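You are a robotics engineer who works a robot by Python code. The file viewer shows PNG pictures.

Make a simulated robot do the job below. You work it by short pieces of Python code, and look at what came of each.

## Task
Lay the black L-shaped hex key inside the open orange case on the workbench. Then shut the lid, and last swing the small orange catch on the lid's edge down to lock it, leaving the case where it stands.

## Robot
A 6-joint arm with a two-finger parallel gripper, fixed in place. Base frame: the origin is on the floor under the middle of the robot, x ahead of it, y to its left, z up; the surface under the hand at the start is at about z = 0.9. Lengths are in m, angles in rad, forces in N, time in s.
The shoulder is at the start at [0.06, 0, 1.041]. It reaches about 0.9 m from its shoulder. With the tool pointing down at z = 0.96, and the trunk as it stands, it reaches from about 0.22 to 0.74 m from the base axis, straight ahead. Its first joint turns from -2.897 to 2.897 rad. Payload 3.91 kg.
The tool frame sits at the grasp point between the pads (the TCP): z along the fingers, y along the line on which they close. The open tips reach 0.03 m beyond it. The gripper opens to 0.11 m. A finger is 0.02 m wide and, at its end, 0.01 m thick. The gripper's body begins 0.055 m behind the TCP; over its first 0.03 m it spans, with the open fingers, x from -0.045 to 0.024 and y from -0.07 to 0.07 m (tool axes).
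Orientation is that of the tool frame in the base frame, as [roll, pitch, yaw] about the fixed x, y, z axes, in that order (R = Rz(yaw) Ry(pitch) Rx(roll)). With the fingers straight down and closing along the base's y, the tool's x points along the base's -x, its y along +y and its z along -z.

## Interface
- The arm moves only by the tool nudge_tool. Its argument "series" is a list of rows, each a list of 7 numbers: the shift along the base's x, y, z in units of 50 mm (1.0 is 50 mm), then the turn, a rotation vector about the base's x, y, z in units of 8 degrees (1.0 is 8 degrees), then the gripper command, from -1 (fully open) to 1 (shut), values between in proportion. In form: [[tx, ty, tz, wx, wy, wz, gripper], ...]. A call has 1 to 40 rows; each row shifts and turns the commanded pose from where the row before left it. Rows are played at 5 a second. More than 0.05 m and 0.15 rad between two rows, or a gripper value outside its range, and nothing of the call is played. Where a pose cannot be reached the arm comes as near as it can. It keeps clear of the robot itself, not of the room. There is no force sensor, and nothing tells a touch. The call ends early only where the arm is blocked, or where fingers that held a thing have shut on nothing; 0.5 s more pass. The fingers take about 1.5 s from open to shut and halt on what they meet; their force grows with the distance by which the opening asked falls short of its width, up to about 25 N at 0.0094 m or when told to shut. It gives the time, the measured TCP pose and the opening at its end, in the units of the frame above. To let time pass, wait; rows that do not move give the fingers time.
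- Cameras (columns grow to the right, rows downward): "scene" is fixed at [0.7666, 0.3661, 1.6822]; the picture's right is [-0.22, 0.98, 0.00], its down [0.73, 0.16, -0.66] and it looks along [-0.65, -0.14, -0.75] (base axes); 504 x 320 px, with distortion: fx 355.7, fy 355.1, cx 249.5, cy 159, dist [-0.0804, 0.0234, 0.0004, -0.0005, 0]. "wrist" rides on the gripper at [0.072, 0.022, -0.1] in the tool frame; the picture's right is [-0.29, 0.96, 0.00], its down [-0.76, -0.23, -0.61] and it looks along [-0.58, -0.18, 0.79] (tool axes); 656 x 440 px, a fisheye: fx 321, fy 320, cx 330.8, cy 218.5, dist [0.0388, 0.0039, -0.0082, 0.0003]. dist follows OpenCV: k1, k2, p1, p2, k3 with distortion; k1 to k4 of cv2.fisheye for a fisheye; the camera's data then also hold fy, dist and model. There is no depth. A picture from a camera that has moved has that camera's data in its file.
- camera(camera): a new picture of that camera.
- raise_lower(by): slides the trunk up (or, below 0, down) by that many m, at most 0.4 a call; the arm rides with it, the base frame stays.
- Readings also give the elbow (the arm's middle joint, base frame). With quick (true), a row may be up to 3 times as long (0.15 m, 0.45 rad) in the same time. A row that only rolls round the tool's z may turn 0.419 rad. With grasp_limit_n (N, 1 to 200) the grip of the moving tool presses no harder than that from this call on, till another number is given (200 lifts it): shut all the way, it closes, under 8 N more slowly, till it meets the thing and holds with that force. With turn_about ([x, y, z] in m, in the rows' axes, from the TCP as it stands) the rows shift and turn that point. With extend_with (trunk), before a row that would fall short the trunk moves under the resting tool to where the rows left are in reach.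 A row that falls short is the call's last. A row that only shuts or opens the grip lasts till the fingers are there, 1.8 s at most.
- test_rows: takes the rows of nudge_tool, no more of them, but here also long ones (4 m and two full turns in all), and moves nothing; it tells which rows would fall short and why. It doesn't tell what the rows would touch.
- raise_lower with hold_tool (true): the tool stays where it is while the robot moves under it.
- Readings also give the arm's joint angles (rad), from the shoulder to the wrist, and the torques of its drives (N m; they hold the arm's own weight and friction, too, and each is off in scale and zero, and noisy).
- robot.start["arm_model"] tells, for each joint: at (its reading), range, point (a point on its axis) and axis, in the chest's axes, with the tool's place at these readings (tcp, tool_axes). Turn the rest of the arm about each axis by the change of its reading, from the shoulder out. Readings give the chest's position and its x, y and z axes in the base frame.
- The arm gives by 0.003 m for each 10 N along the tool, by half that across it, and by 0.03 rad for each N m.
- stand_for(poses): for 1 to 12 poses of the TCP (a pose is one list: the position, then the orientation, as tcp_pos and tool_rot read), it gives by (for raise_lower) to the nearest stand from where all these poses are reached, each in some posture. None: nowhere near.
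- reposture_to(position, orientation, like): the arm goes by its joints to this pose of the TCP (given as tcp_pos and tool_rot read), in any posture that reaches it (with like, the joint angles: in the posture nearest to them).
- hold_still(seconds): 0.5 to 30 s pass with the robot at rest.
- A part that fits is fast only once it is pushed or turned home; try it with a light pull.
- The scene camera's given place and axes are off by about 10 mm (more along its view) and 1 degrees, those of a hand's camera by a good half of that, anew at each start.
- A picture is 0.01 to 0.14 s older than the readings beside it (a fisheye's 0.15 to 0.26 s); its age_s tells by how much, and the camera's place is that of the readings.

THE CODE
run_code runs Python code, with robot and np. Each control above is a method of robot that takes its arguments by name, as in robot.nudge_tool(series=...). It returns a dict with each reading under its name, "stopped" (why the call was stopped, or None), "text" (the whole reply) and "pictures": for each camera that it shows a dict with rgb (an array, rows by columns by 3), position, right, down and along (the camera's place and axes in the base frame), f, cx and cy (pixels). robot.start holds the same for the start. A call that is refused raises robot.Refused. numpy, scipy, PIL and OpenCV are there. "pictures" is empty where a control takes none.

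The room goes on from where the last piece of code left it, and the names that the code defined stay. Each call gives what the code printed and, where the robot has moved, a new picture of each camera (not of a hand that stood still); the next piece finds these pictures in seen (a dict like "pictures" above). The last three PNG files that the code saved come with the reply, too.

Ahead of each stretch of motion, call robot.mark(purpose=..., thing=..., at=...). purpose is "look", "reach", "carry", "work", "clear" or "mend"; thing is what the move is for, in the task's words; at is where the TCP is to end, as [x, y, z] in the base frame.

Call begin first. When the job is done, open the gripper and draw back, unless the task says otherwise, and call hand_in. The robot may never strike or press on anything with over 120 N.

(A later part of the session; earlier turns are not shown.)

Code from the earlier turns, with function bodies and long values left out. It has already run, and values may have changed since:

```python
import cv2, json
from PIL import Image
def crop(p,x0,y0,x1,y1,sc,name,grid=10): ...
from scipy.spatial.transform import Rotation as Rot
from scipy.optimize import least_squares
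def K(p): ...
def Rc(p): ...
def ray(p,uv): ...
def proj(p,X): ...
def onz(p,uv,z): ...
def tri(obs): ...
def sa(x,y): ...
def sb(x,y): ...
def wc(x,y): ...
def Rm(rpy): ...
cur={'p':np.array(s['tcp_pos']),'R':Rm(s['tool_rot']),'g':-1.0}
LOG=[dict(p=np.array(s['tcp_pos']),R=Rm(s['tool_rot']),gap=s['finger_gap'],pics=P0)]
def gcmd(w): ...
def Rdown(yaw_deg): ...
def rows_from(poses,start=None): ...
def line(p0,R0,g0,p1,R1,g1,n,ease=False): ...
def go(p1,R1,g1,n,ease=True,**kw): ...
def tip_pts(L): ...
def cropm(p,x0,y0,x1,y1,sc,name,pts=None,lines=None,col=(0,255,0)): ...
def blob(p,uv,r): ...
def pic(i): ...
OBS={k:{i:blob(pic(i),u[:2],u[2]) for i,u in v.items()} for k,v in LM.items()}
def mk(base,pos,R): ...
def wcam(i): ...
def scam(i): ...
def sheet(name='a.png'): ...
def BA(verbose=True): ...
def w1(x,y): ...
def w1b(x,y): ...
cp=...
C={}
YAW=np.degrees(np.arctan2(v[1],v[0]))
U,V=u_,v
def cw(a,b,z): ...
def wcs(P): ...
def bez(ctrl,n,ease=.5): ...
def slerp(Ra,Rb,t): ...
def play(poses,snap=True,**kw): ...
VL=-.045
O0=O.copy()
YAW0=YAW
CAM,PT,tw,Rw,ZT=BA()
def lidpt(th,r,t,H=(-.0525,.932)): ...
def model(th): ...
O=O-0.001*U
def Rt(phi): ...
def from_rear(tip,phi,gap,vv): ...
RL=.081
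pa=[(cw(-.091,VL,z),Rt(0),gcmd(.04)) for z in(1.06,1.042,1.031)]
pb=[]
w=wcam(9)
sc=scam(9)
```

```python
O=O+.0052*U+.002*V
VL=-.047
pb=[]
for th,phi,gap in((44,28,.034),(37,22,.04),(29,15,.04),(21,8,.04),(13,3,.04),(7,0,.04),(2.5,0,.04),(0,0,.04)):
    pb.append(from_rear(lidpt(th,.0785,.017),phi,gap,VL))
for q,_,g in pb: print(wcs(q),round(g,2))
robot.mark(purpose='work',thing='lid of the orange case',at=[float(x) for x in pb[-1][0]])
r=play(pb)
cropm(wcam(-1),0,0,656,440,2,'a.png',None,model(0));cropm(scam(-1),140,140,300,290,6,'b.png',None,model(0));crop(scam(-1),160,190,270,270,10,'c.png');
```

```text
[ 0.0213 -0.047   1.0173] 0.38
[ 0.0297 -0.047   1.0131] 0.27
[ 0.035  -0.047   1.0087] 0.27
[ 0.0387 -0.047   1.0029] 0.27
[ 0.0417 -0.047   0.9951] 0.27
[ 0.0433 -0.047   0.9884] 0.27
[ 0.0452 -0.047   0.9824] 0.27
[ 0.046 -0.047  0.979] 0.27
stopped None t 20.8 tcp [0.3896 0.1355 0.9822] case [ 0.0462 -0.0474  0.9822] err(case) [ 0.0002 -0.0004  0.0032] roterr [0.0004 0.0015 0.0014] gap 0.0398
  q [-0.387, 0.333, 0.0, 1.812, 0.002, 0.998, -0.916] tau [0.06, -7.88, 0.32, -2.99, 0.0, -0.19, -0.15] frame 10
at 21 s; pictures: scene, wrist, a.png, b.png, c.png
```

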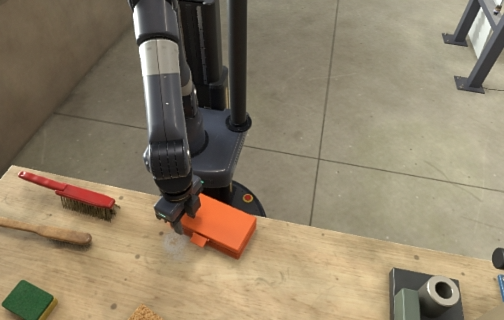

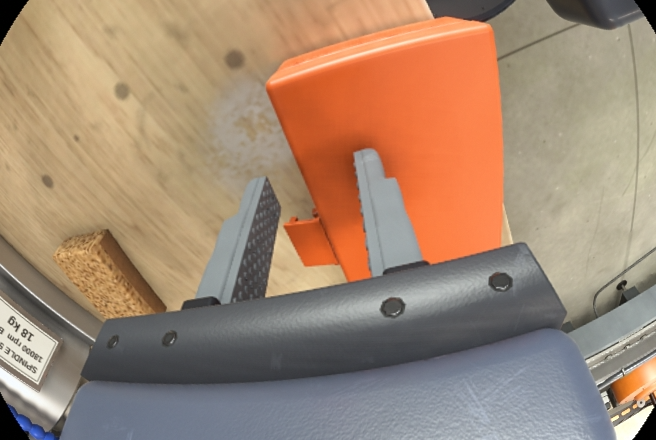

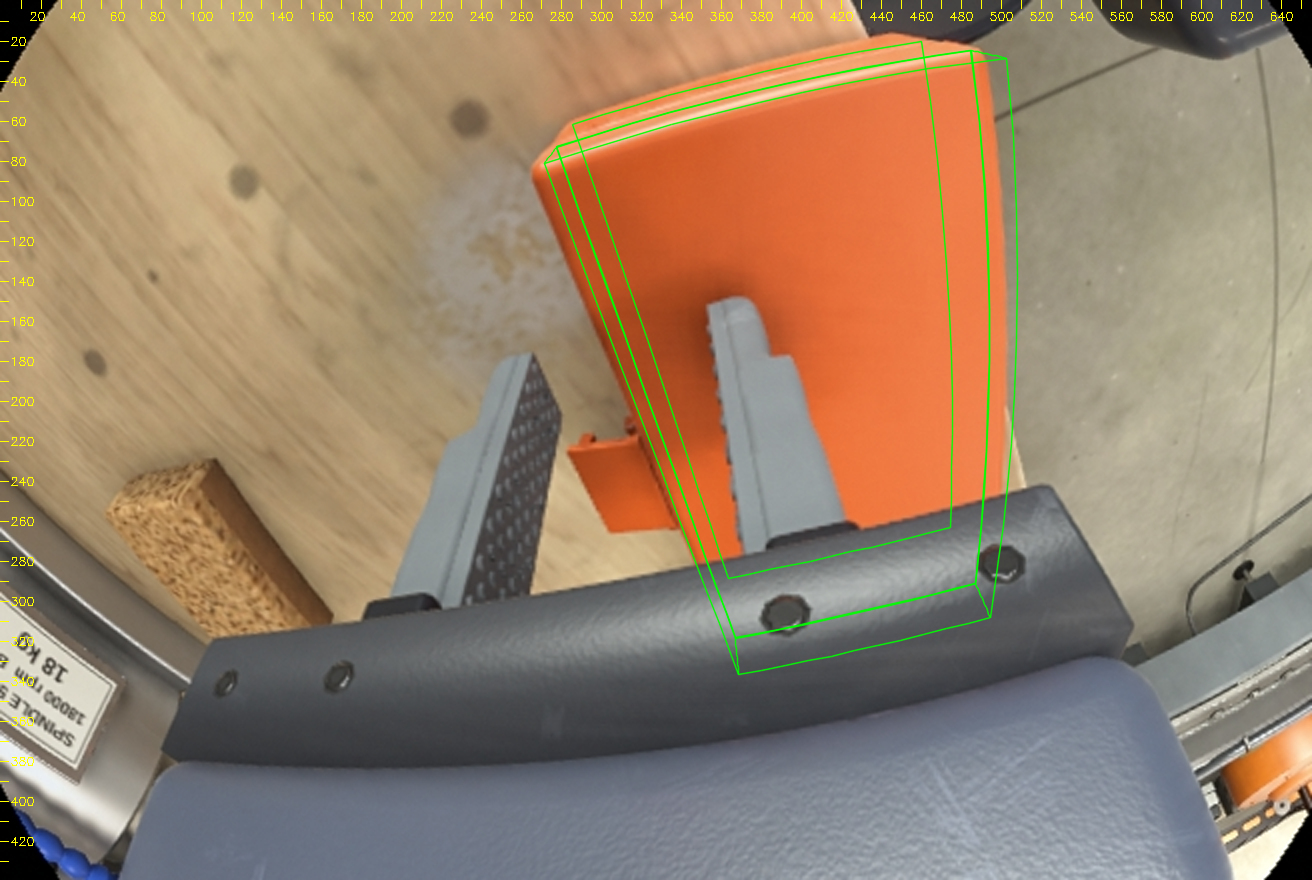

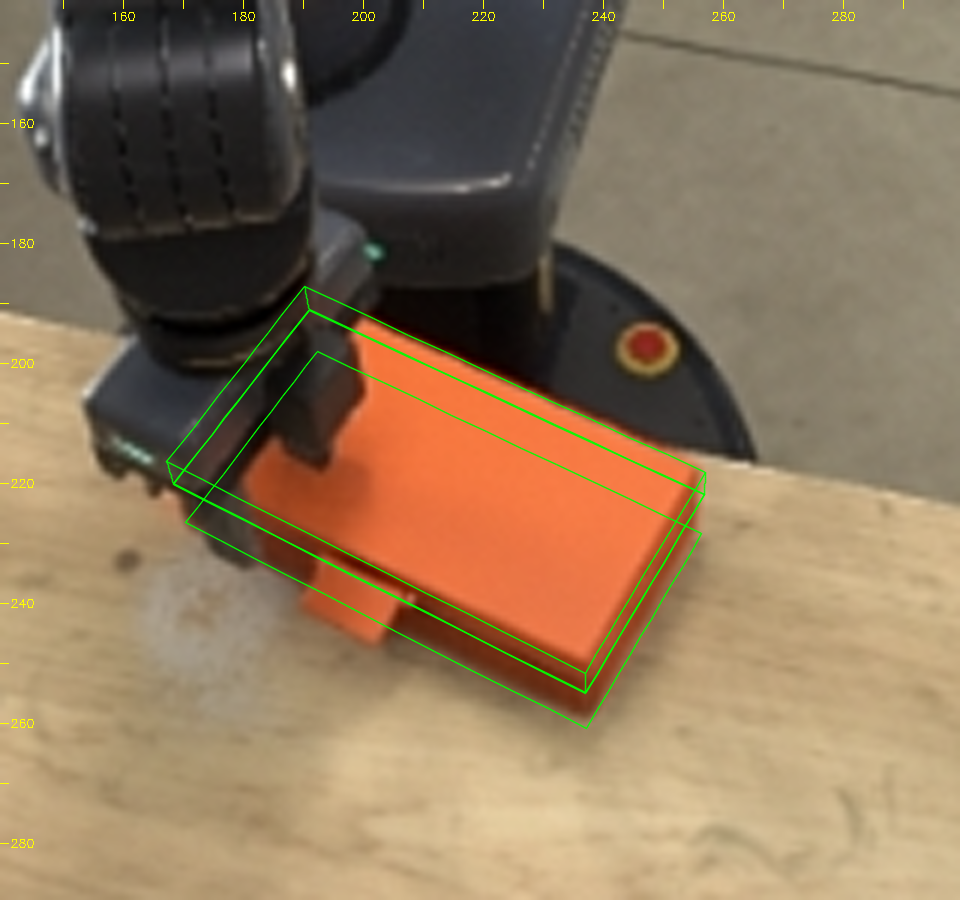

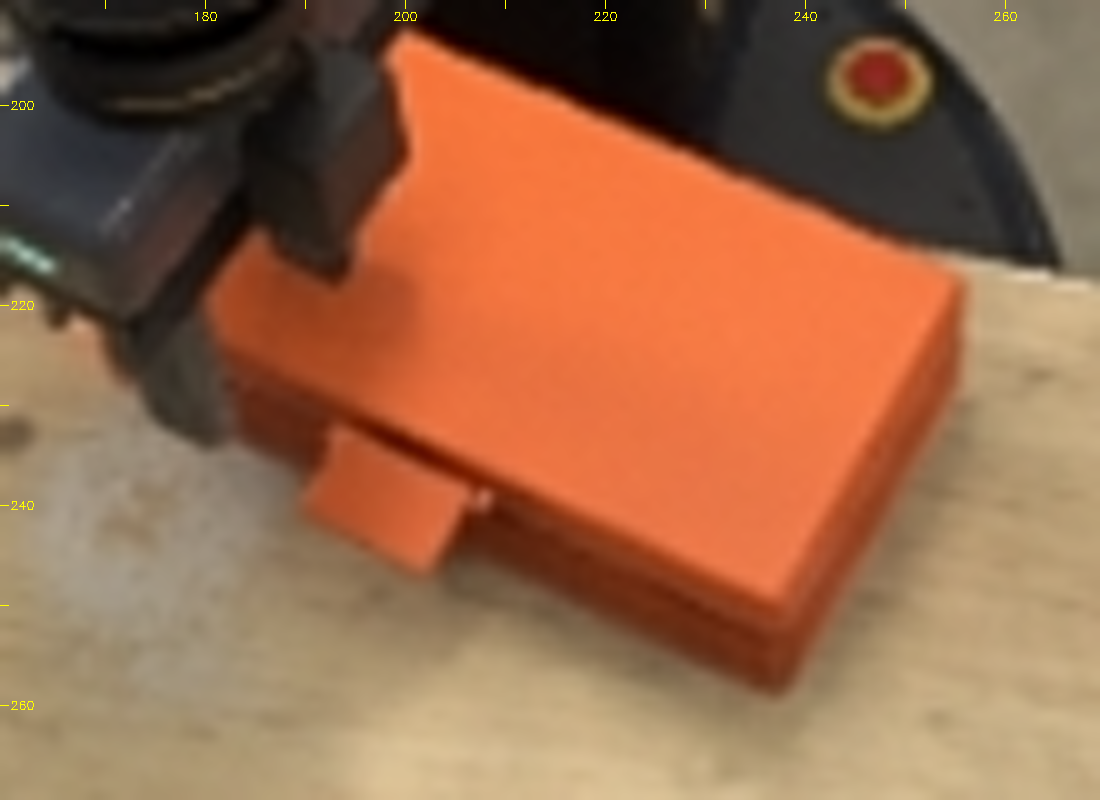

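```python
for k,i,u,rr in[('A',10,(234,58.5),13),('B',10,(121.5,90),11),('I',10,(76,137),5),('C',10,(47,181),9),('A',9,(111,116),11)]:
    OBS[k][i]=blob(pic(i),u,rr)
CAM,PT,tw,Rw,ZT=BA(False)
print(CAM[10]['position']-wcam(10)['position'],tw)
from scipy import ndimage as ndi
def sil(p,step=4):
    im=p['rgb'].astype(float);r,g,b=im[...,0],im[...,1],im[...,2]
    f=(r-g)/(r+5);m=(f>.31)&(r>60)
    lab,n=ndi.label(m);sz=ndi.sum(m,lab,range(1,n+1));m=np.isin(lab,1+np.where(sz>400)[0]);m=ndi.binary_fill_holes(m)
    cs,_=cv2.findContours(m.astype(np.uint8),cv2.RETR_EXTERNAL,cv2.CHAIN_APPROX_NONE)
    sm=ndi.gaussian_filter(m.astype(float),2);gy,gx=np.gradient(sm);out=[]
    for c in cs:
        for x,y in c[::step,0]:
            if x<6 or y<6 or x>im.shape[1]-7 or y>im.shape[0]-7: continue
            nn=-np.array([gx[y,x],gy[y,x]]);nn/=np.linalg.norm(nn)+1e-9;t=np.linspace(-3,4,29)
            pr=np.stack([ndi.map_coordinates(im[...,k],[y+nn[1]*t,x+nn[0]*t],order=1) for k in range(3)],1)
            d=pr[-1]-pr[0];a=(pr-pr[0])@d/(d@d+1e-9);j=np.argmax(a>.5)
            if j==0: continue
            tt=np.interp(.5,a[j-1:j+1],t[j-1:j+1]);out.append(np.array([x,y])+nn*tt)
    return np.array(out)
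def sdbox(P,h,r):
    q=np.abs(P)-(np.array(h)-r);return np.linalg.norm(np.maximum(q,0),axis=-1)+np.minimum(q.max(-1),0)-r
Or,Ur,Vr=O.copy(),U.copy(),V.copy()
def tocase(P,pose):
    d=P-Or;a=d@Ur-pose[0];b=d@Vr-pose[1];c,s_=np.cos(pose[2]),np.sin(pose[2]);return np.stack([c*a+s_*b,-s_*a+c*b,d[...,2]],-1)
def tolid(Q,G,th):
    du,dz=Q[...,0]-G[6],Q[...,2]-G[7];return np.stack([G[6]+du*np.cos(th)+dz*np.sin(th),Q[...,1],G[7]-du*np.sin(th)+dz*np.cos(th)],-1)
def sdf(P,G,pose,th):
    a,b,h,top,rl,rb=G[:6];Q=tocase(P,pose)
    d1=np.maximum(sdbox(Q-[0,0,.95],[a,b,.05],rb),Q[...,2]-h)
    d2=sdbox(tolid(Q,G,th)-[0,0,(h+top)/2],[a,b,(top-h)/2],rl)
    return np.minimum(d1,d2)
def raymin(o,D,G,pose,th,tc=None):
    if tc is None:
        dc=np.linalg.norm(Or+[0,0,.95]-o);T=np.linspace(max(.02,dc-.17),dc+.17,340);d=sdf(o+D[:,None]*T[None,:,None],G,pose,th);return d.min(1),T[d.argmin(1)]
    T=tc[:,None]+np.linspace(-.006,.006,41);return sdf(o+D[:,None]*T[...,None],G,pose,th).min(1)
views=[(CAM[0],0),(CAM[1],0),(CAM[2],0),(CAM[3],0),(CAM[5],0),(wcam(6),0),(scam(0),0),(CAM[7],1),(CAM[8],1),(scam(8),1),(CAM[10],2),(scam(10),2)]
VD=[]
for p,k in views:
    uv=sil(p);VD.append(dict(p=p,k=k,uv=uv,o=p['position'],D=np.array([ray(p,u)[1] for u in uv])))
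x=np.r_[.0495,.0965,.9316,.952,.003,.004,-.0525,.932,np.radians(111), .002,-.002,0, -.005,-.002,0, .001,-.001,.02]
def un(x,k): return x[:8],x[9+3*k:12+3*k],(x[8] if k<2 else 0.)
for it,thr in enumerate((.004,.002,.0015)):
    for d in VD:
        m,tc=raymin(d['o'],d['D'],*un(x,d['k']));d['ok']=np.abs(m)<thr*(1.5 if d['p']['model']!='fisheye' else 1);d['tc']=tc
    def rs(x): return np.concatenate([raymin(d['o'],d['D'][d['ok']],*un(x,d['k']),d['tc'][d['ok']])/(.0003+d['tc'][d['ok']]*.001) for d in VD]+[[(x[3]-.952)/.0001]])
    o=least_squares(rs,x,x_scale=.001,loss='soft_l1',diff_step=None);x=o.x;print(x,o.cost,len(o.fun))
XF=x.copy()
def showsil(d,name):
    c=cv2.resize(d['p']['rgb'],None,fx=2,fy=2,interpolation=cv2.INTER_CUBIC)
    for u,ok in zip(d['uv'],d['ok']): cv2.circle(c,(int(u[0]*2+1),int(u[1]*2+1)),2,(0,255,0) if ok else (0,0,255),-1)
    Image.fromarray(c).save(name)
showsil(VD[10],'a.png');crop(CAM[10],270,195,360,280,12,'b.png');crop(CAM[9],290,235,365,300,12,'c.png');
```

```text
[-0.0002  0.0001  0.0006] [ 0.0706  0.027  -0.099 ]
[ 0.0493  0.0955  0.9315  0.9493 -0.0107 -0.0066 -0.0529  0.9307  1.9229
  0.0026 -0.0017  0.0029 -0.0048 -0.0024 -0.0026  0.0016 -0.0014  0.0253] 1195.9994360442176 1288
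[ 0.0493  0.0958  0.9313  0.9493 -0.0184 -0.0016 -0.0529  0.9305  1.9192
  0.0024 -0.002   0.0029 -0.005  -0.0025 -0.0026  0.0016 -0.0017  0.0251] 638.7722247292716 1154
[ 0.0492  0.096   0.9312  0.9493 -0.0184 -0.0038 -0.0528  0.9306  1.9221
  0.0024 -0.0022  0.0023 -0.005  -0.0028 -0.0018  0.0016 -0.0022  0.0246] 379.8520739046933 1072
at 21 s; pictures: a.png, b.png, c.png
```

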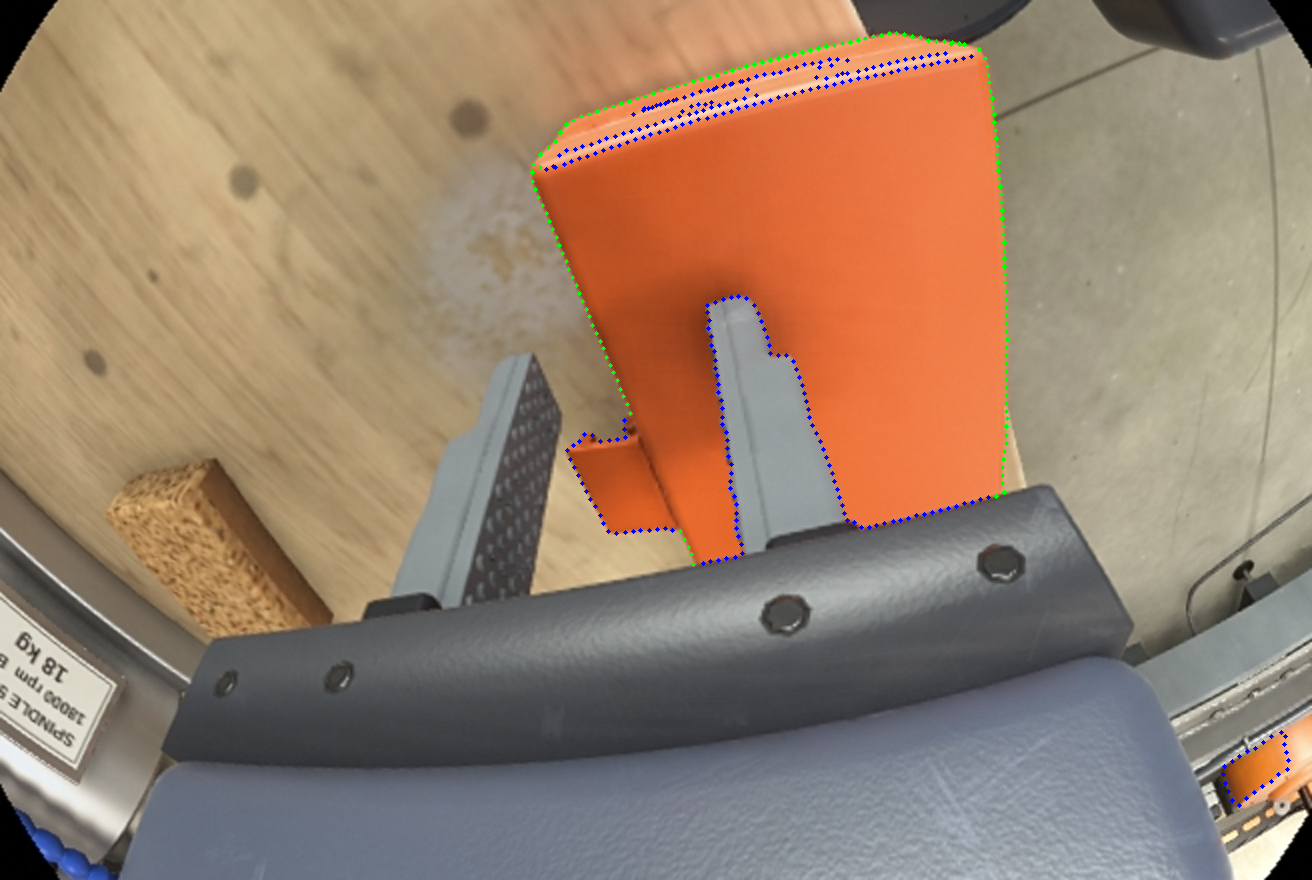

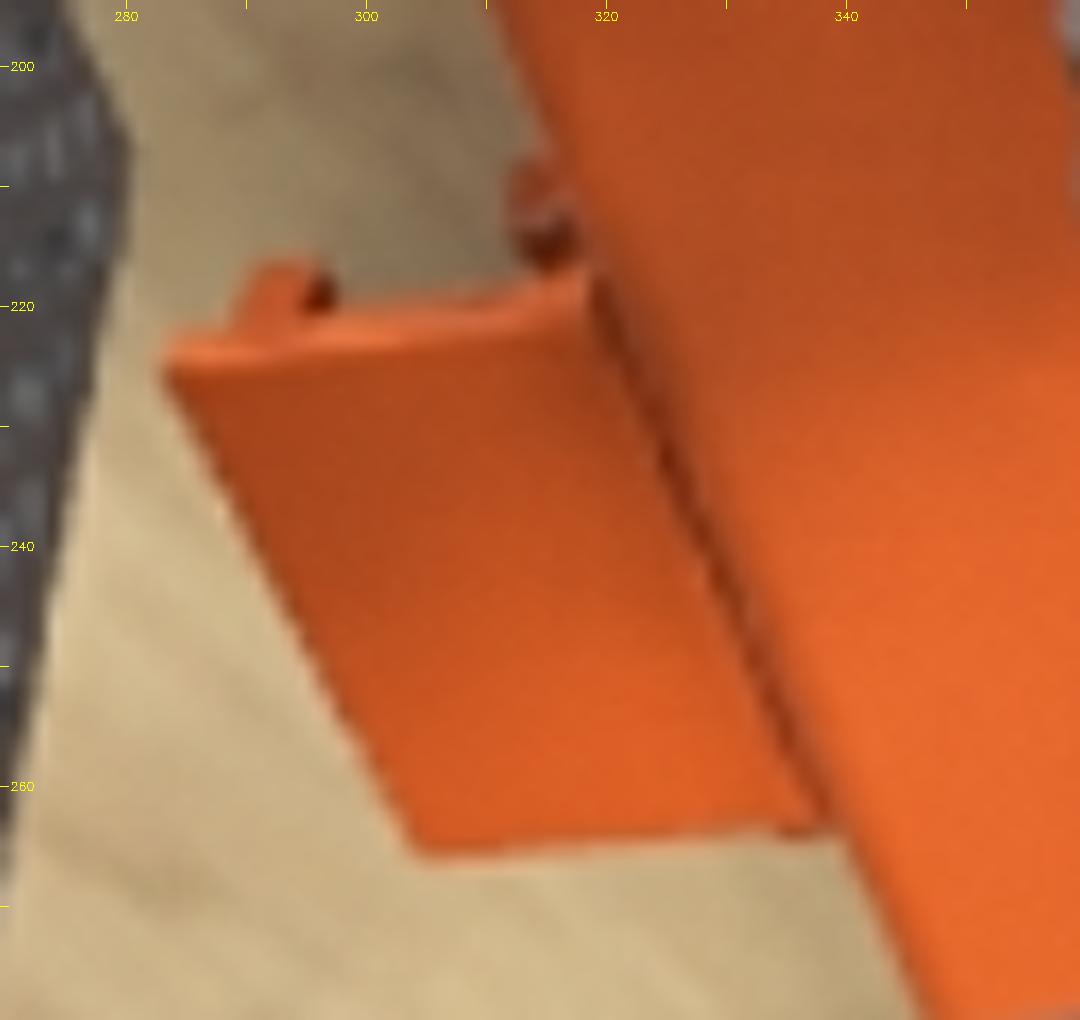

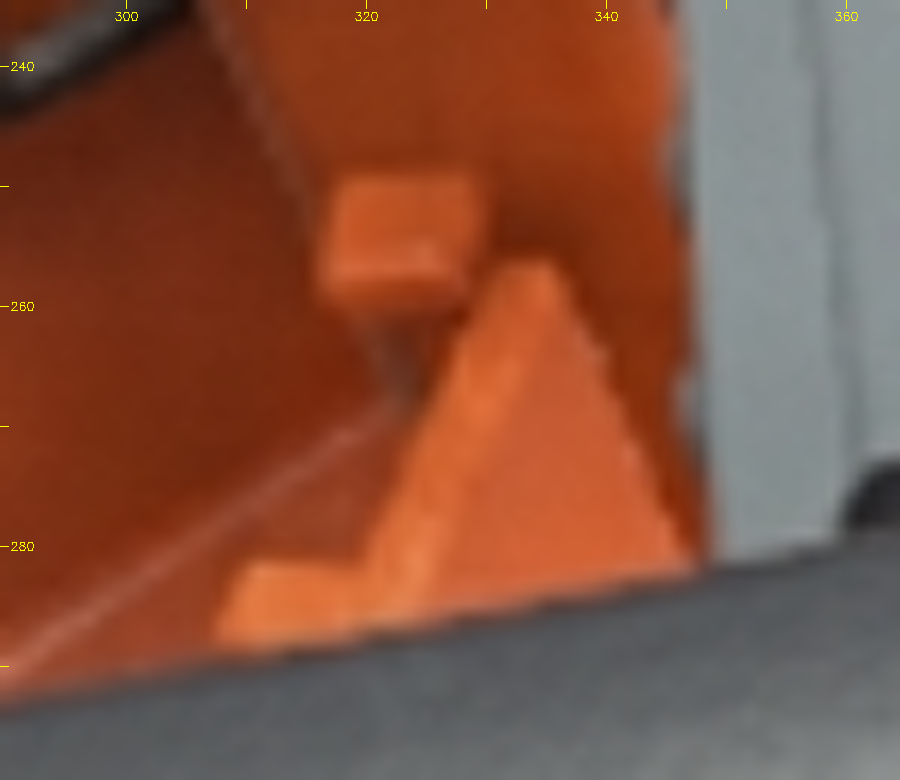

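```python
def sdf(P,G,pose,th):
    a,b,h,top,rl,rb=G[:6];Q=tocase(P,pose)
    d1=np.maximum(sdbox(Q-[0,0,.95],[a,b,.05],rb),Q[...,2]-h)
    hb=G[8]
    d2=sdbox(tolid(Q,G,th)-[0,0,(hb+top)/2],[a,b,(top-hb)/2],rl)
    return np.minimum(d1,d2)
def un(x,k): return np.r_[x[:8],x[18]],x[9+3*k:12+3*k],(x[8] if k<2 else x[19])
for rl in(.001,.002,.003):
    x=np.r_[XF,.9316,0];x[4]=rl;x[5]=.002;x[0]=.05;x[3]=.950
    def rs(x): return np.concatenate([raymin(d['o'],d['D'][d['ok']],*un(x,d['k']),d['tc'][d['ok']])/(.0003+d['tc'][d['ok']]*.001) for d in VD])
    lo=np.full(20,-np.inf);hi=-lo;lo[4]=rl-1e-5;hi[4]=rl+1e-5;lo[5]=.0005
    o=least_squares(rs,x,x_scale=.001,loss='soft_l1',bounds=(lo,hi),max_nfev=30);print(o.x,o.cost)
    if rl==.002: X2=o.x.copy()
def lidray(p,uv,k):
    o,d=ray(p,uv);G,pose,th=un(X2,k);a=tolid(tocase(o,pose),G,th);b=tolid(tocase(o+d,pose),G,th);return a,b-a
def onv(p,uv,k,v0):
    a,d=lidray(p,uv,k);return a+d*(v0-a[1])/d[1]
def tril(obs):
    A=np.zeros((3,3));b=np.zeros(3);Ls=[lidray(*o) for o in obs]
    for o,d in Ls: M=np.eye(3)-np.outer(d,d);A+=M;b+=M@o
    X=np.linalg.solve(A,b);return X,[round(float(np.linalg.norm(np.cross(X-o,d))),4) for o,d in Ls]
f10=lambda x,y:(270+x/12-.5,195+y/12-.5);f8=lambda x,y:(310+x/10-.5,180+y/10-.5);f7=lambda x,y:(586+x/7-.5,95+y/7-.5);s10=lambda x,y:(160+x/10-.5,190+y/10-.5)
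print('tipL top',tril([(CAM[10],f10(162,372),2),(CAM[8],f8(478,412),1),(CAM[1],w1b(160,280),0)]))
print('tipR top',tril([(CAM[10],f10(417,862),2),(CAM[1],w1b(830,165),0)]))
print('tip closed only',tril([(CAM[10],f10(162,372),2),(CAM['S'],s10(300,510),2)]),tril([(CAM[10],f10(417,862),2),(CAM['S'],s10(425,578),2)]))
print('rootL top',tril([(CAM[10],f10(592,285),2),(CAM[8],f8(378,185),1)]))
for n,u in dict(root_top=f8(378,185),root_bot=f8(340,195),tip_top=f8(478,410),tip_bot=f8(432,425),hook_a=f8(318,372),hook_b=f8(335,415)).items(): print(n,onv(CAM[8],u,1,-.018))
for n,u in dict(lug1=f8(212,178),lug2=f8(305,140),lug3=f8(330,185),lug4=f8(240,222)).items(): print(n,onv(CAM[8],u,1,-.0215))
for n,u in dict(root_top=f10(592,290),tip_top=f10(162,372),hook_a=f10(318,258),hook_b=f10(255,262)).items(): print(n,onv(CAM[10],u,2,-.018))
```

```text
[ 0.0493  0.0962  0.931   0.9507  0.001   0.0005 -0.0524  0.9314  1.9258
  0.0025 -0.0022  0.0032 -0.0049 -0.0027 -0.0017  0.0015 -0.002   0.0269
  0.9327 -0.0238] 398.3664299940881
[ 0.0494  0.0962  0.9309  0.9491  0.002   0.0005 -0.0531  0.9306  1.9258
  0.0025 -0.0022  0.0019 -0.005  -0.0028 -0.0023  0.0016 -0.002   0.0261
  0.9306  0.0301] 400.4397253718322
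[ 0.0495  0.0964  0.9308  0.9513  0.003   0.0005 -0.0523  0.9317  1.9272
  0.0023 -0.0022  0.0011 -0.0051 -0.0027 -0.0019  0.0015 -0.0019  0.0263
  0.9323 -0.0116] 397.46082133261024
tipL top (array([ 0.0734, -0.0178,  0.9383]), [0.0009, 0.0008, 0.0002])
tipR top (array([0.073 , 0.017 , 0.9381]), [0.0009, 0.0009])
tip closed only (array([ 0.0727, -0.0169,  0.9367]), [0.0007, 0.0007]) (array([0.0736, 0.0179, 0.9359]), [0.0001, 0.0001])
rootL top (array([ 0.0519, -0.0183,  0.9419]), [0.001, 0.001])
root_top [ 0.0528 -0.018   0.9424]
root_bot [ 0.0522 -0.018   0.9403]
tip_top [ 0.0747 -0.018   0.9385]
tip_bot [ 0.0742 -0.018   0.9362]
hook_a [ 0.0662 -0.018   0.9332]
hook_b [ 0.0701 -0.018   0.9326]
lug1 [ 0.0506 -0.0215  0.9342]
lug2 [ 0.0511 -0.0215  0.9396]
lug3 [ 0.0562 -0.0215  0.9391]
lug4 [ 0.0558 -0.0215  0.9339]
root_top [ 0.0516 -0.018   0.9405]
tip_top [ 0.0729 -0.018   0.9375]
hook_a [ 0.0654 -0.018   0.9319]
hook_b [ 0.0687 -0.018   0.9307]
at 21 s; pictures: none, as the robot has not moved
```

```python
O=Or+.0015*Ur-.002*Vr;Rz=Rot.from_euler('z',.0262);U=Rz.apply(Ur);V=Rz.apply(Vr);YAW=np.degrees(np.arctan2(V[1],V[0]))
print(O,O0,YAW,YAW0,wcs(cur['p']))
UR=.003;GP=.066
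pa=[(cur['p']+[0,0,.011],cur['R'],cur['g']),
 from_rear((.019,.966),2,.055,-.036),from_rear((.009,.966),4,GP,-.017),from_rear((.004,.963),6,GP,-.003),
 from_rear((UR,.957),7,GP,0),from_rear((UR,.9525),7,GP,0),from_rear((UR,.9498),7,GP,0)]
pb=[from_rear((UR,.9495),f,GP,0) for f in(9,12,15,18,21,24,27,29)]
print(robot.test_rows(series=rows_from(pa+pb))['text'])
robot.mark(purpose='reach',thing='small orange catch',at=[float(x) for x in pa[-1][0]])
r=play(pa)
PV=np.array([.0525,.9375])
def model(al):
    E=[];a,b=.0495,.0962
    for z in(.9,.951):
        c=[cw(a,-b,z),cw(a,b,z),cw(-a,b,z),cw(-a,-b,z)];E+=[(c[i],c[(i+1)%4]) for i in range(4)]
    al=np.radians(al);F=lambda s_:PV+s_*np.array([np.cos(al),-np.sin(al)])+.005*np.array([np.sin(al),np.cos(al)])
    q,w=F(-.001),F(.0205);c=[cw(q[0],-.018,q[1]),cw(q[0],.018,q[1]),cw(w[0],.018,w[1]),cw(w[0],-.018,w[1])]
    return E+[(c[i],c[(i+1)%4]) for i in range(4)]
cropm(wcam(-1),0,0,656,440,2,'a.png',None,model(9));cropm(scam(-1),160,190,270,270,10,'b.png',None,model(9));
```

```text
[0.3586 0.1911 0.    ] [0.3598 0.1908 0.    ] 76.10151979317384 74.60037036993108 [ 0.0433 -0.0462  0.979 ]
every row is in reach
stopped None t 22.4 tcp [0.3982 0.1828 0.9777] case [0.0405 0.0014 0.9777] err(case) [0.0011 0.0014 0.0021] roterr [ 0.0037 -0.0041  0.0006] gap 0.0663
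  q [-0.454, 0.447, 0.0, 1.67, 0.089, 1.115, -0.92] tau [-0.06, -10.84, 0.16, -3.47, 0.03, 0.06, -0.12] frame 11
at 22 s; pictures: scene, wrist, a.png, b.png
```

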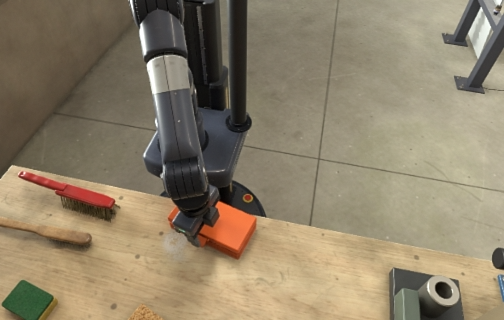

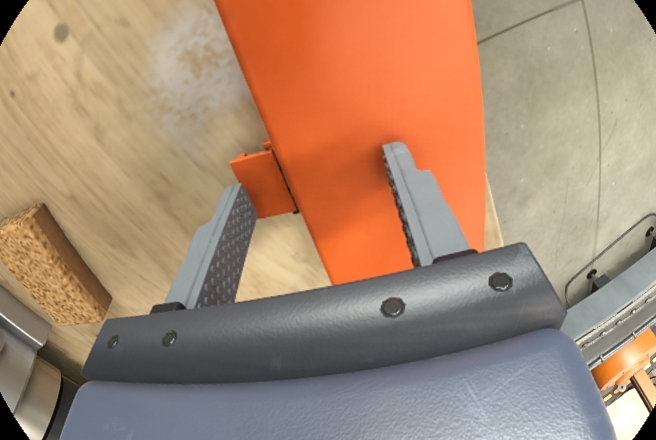

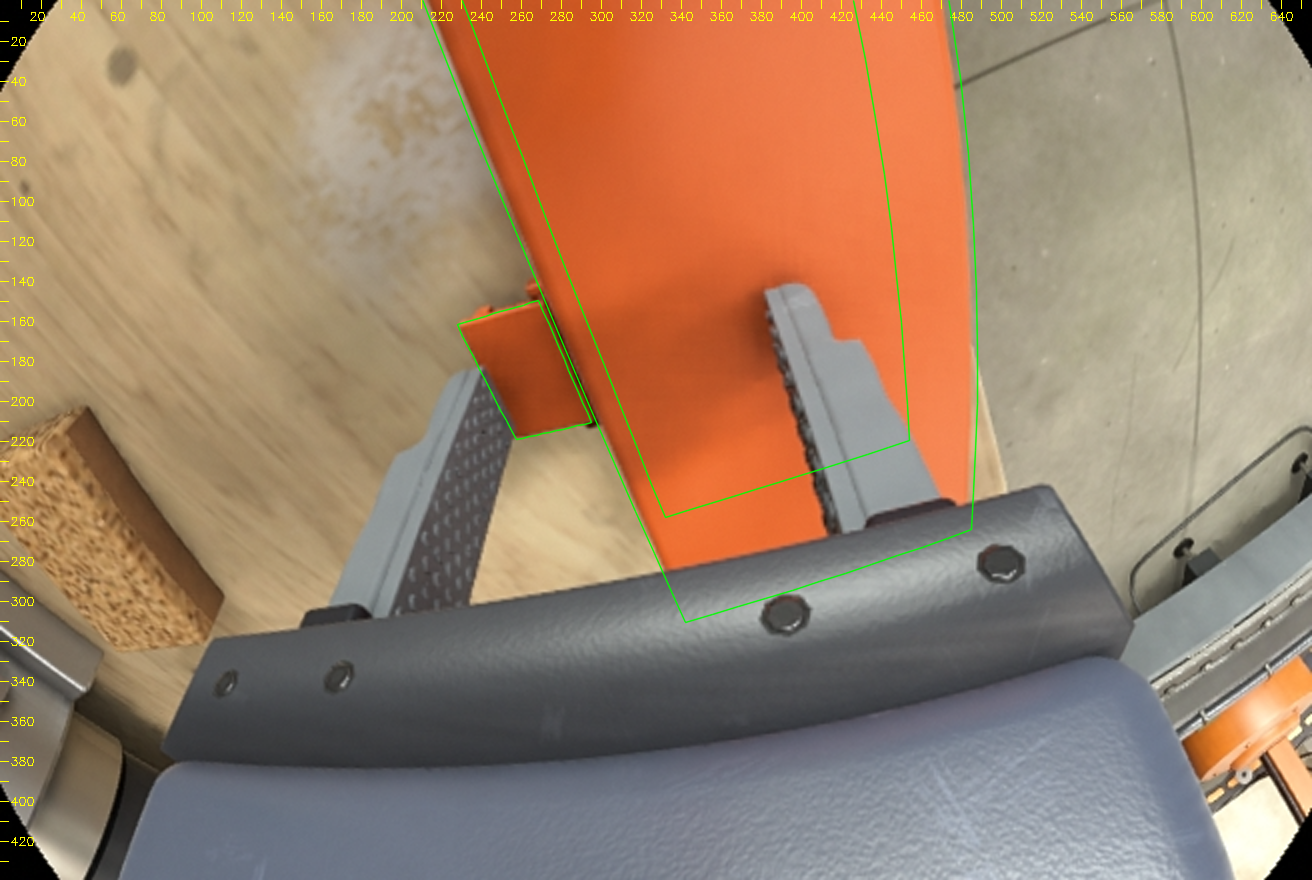

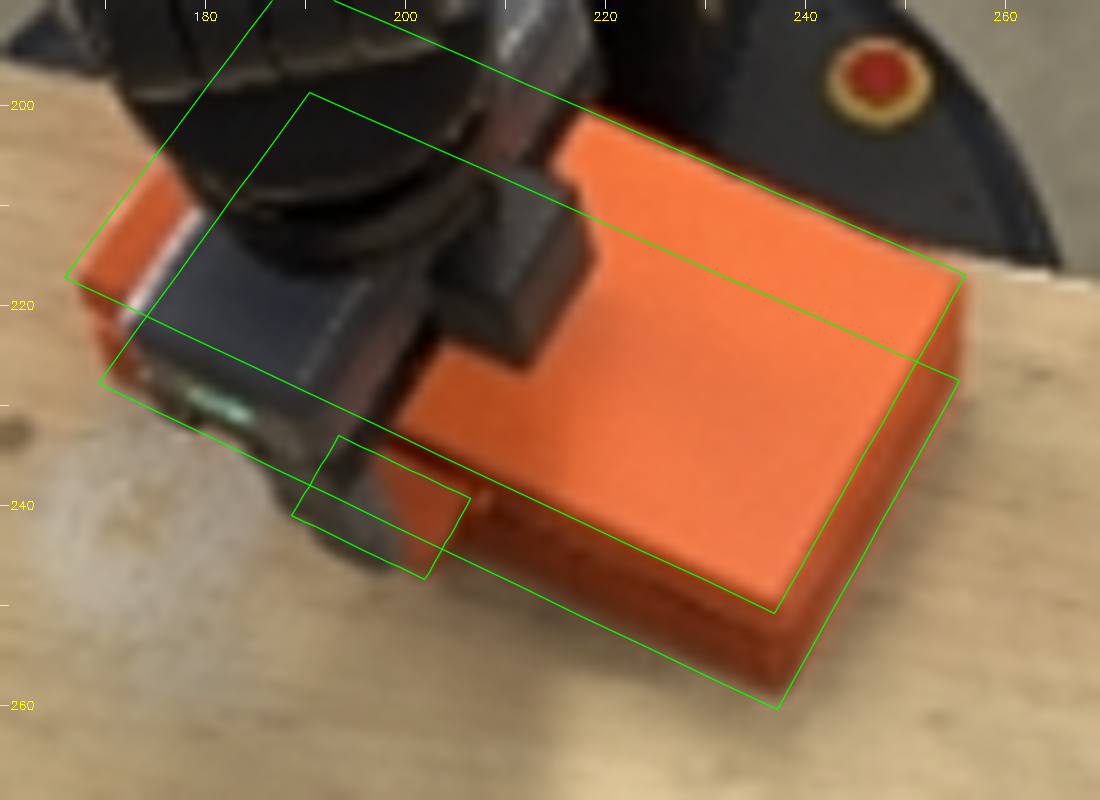

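```python
pb=[from_rear((UR,.9493),f,GP,0) for f in(9,12,15,18,21,24,26)]
robot.mark(purpose='work',thing='small orange catch',at=[float(x) for x in from_rear((UR,.9493),29,.06,0)[0]])
r=play(pb)
def tips(i):
    L=LOG[i];return [wcs(L['p']+L['R'].apply([0,sy*L['gap']/2,.03])) for sy in(1,-1)]
print(tips(-1))
cropm(wcam(-1),0,0,656,440,2,'a.png',None,model(68));crop(wcam(-1),200,110,340,260,7,'b.png');crop(scam(-1),160,190,270,270,10,'c.png');
```

```text
stopped None t 24.1 tcp [0.4046 0.1808 0.9638] case [0.0471 0.001  0.9638] err(case) [0.0013 0.001  0.002 ] roterr [ 0.0045  0.0072 -0.0032] gap 0.0667
  q [-0.349, 0.634, 0.0, 1.497, 0.258, 1.403, -1.07] tau [0.39, -14.15, -0.11, -3.26, -0.45, -0.16, -0.13] frame 12
[array([0.0039, 0.0012, 0.9518]), array([0.0636, 0.001 , 0.9221])]
at 24 s; pictures: scene, wrist, a.png, b.png, c.png
```

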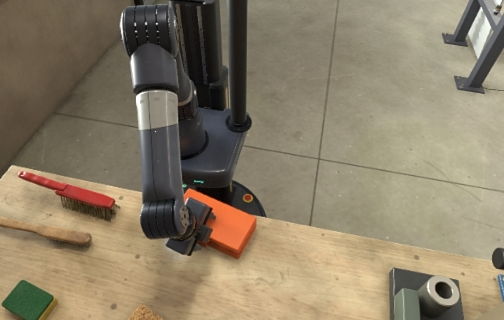

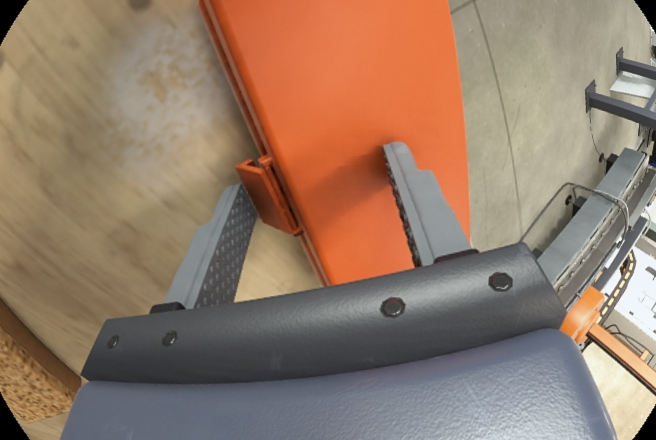

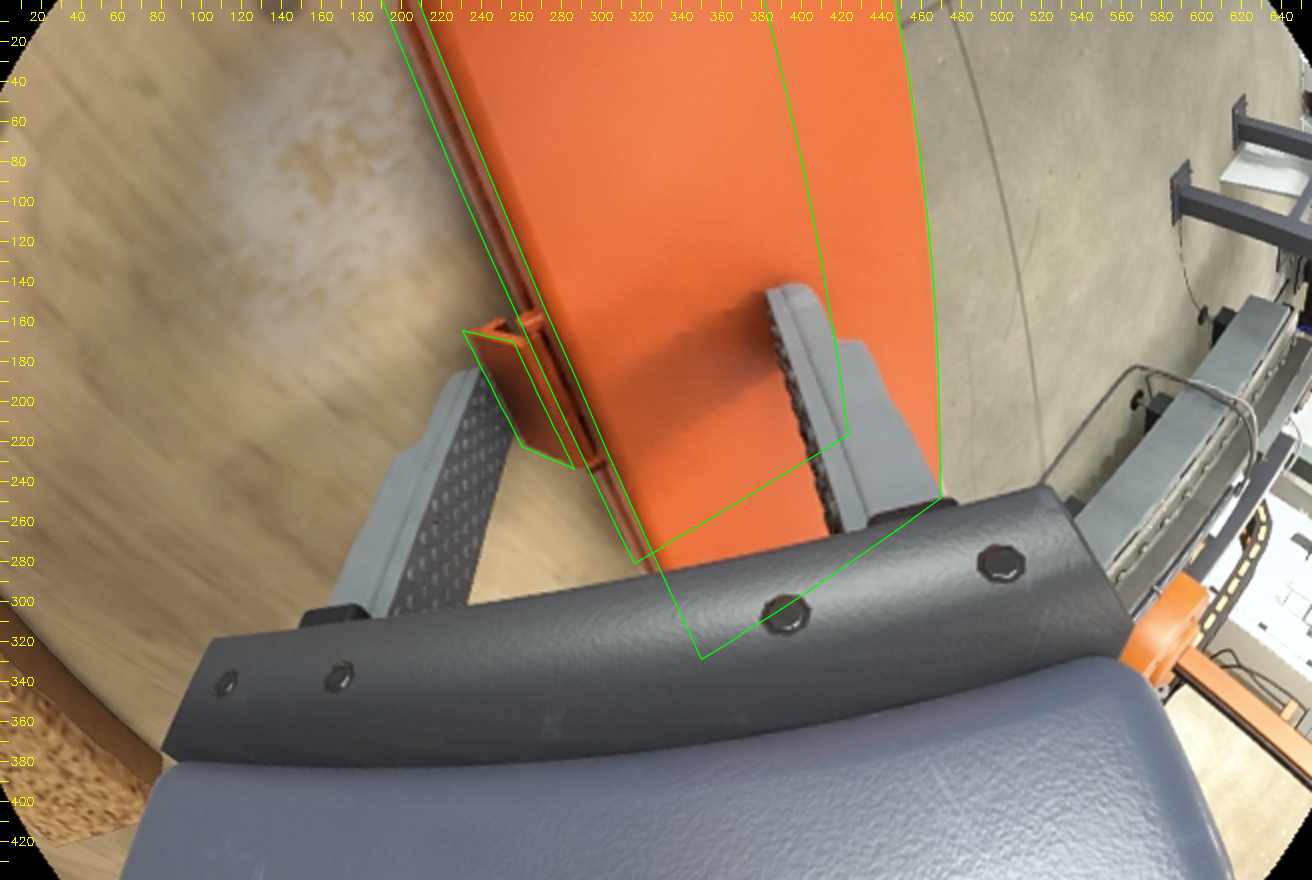

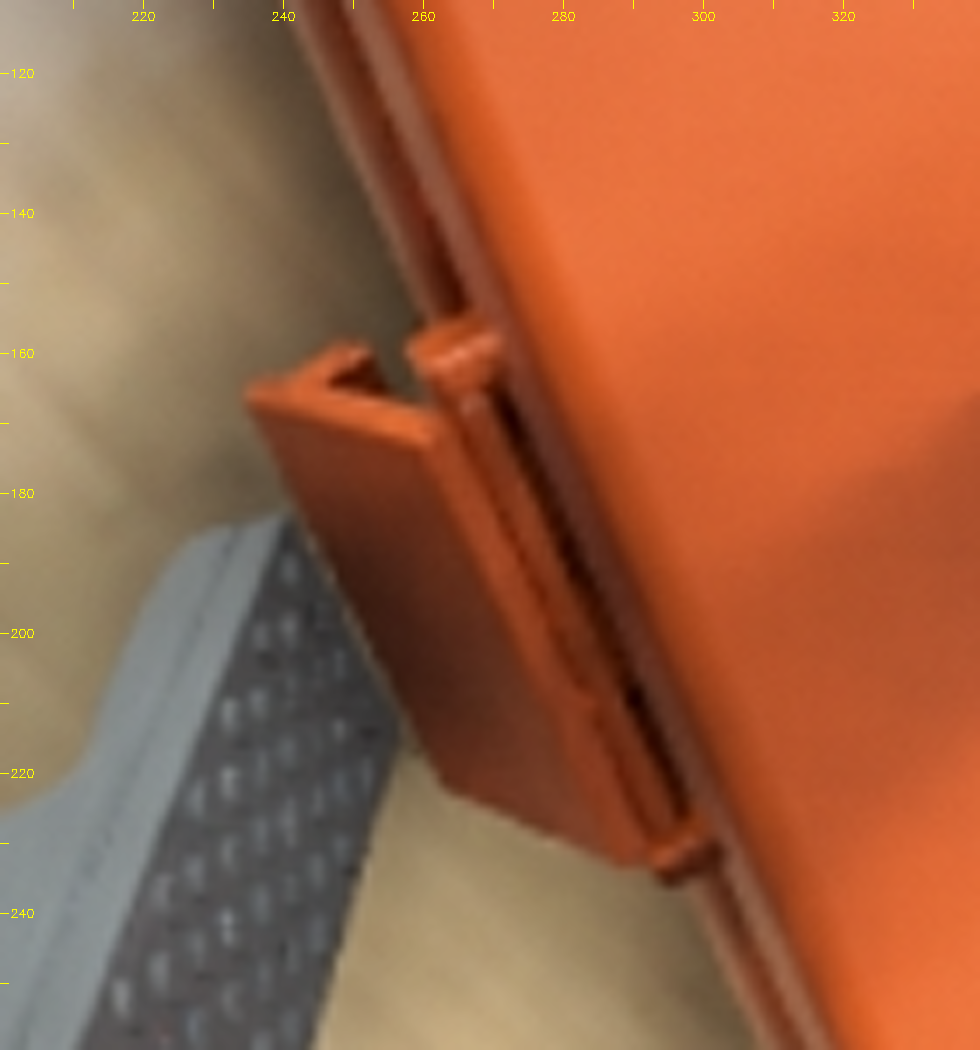

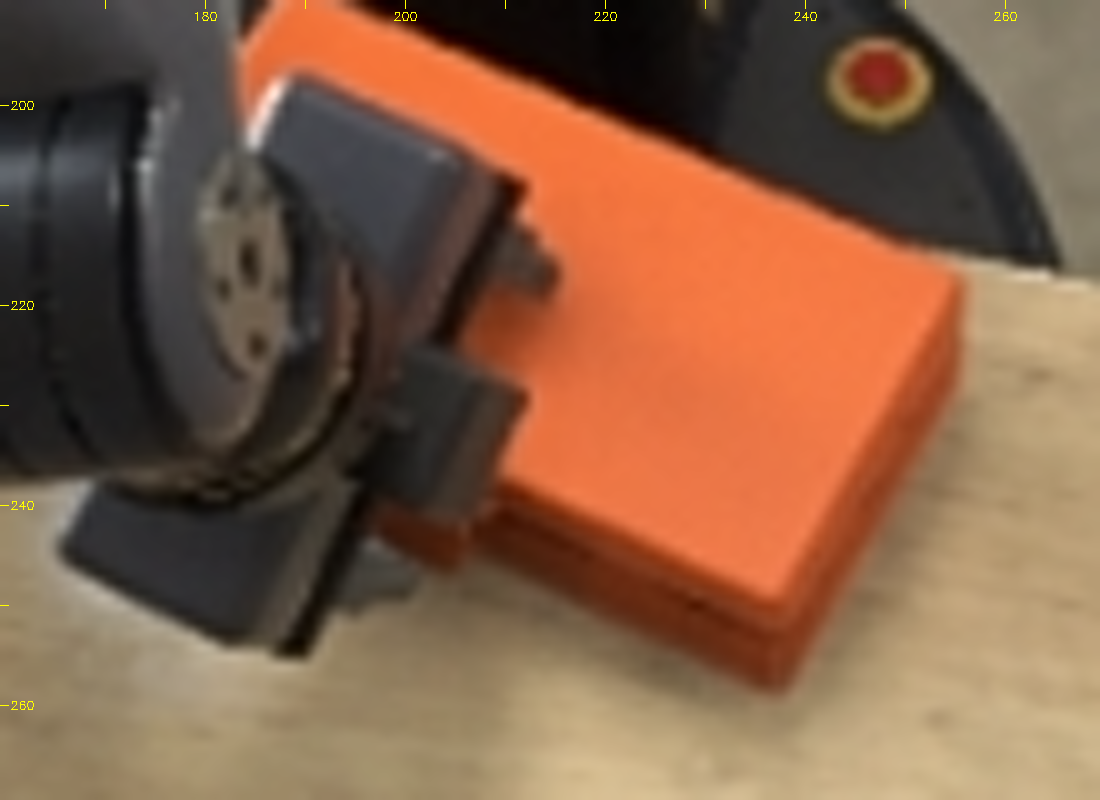

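```python
pb=[from_rear((UR,.949),27.5,.062,0),from_rear((UR,.9487),29.5,.058,0),from_rear((UR,.9487),29.5,.058,0)]
r=play(pb)
print(tips(-1))
cropm(wcam(-1),0,0,656,440,2,'a.png',None,model(90));crop(wcam(-1),200,110,340,260,7,'b.png');crop(scam(-1),160,190,270,270,10,'c.png');
```

```text
stopped None t 25.2 tcp [0.4023 0.1806 0.9633] case [0.0449 0.0003 0.9633] err(case) [0.0019 0.0003 0.0027] roterr [0.0006 0.0015 0.002 ] gap 0.059
  q [-0.34, 0.658, 0.0, 1.477, 0.278, 1.454, -1.086] tau [-0.91, -13.43, 0.16, -2.73, -0.05, 0.34, -0.01] frame 13
[array([0.0045, 0.0002, 0.9518]), array([0.0558, 0.0003, 0.9226])]
at 25 s; pictures: scene, wrist, a.png, b.png, c.png
```

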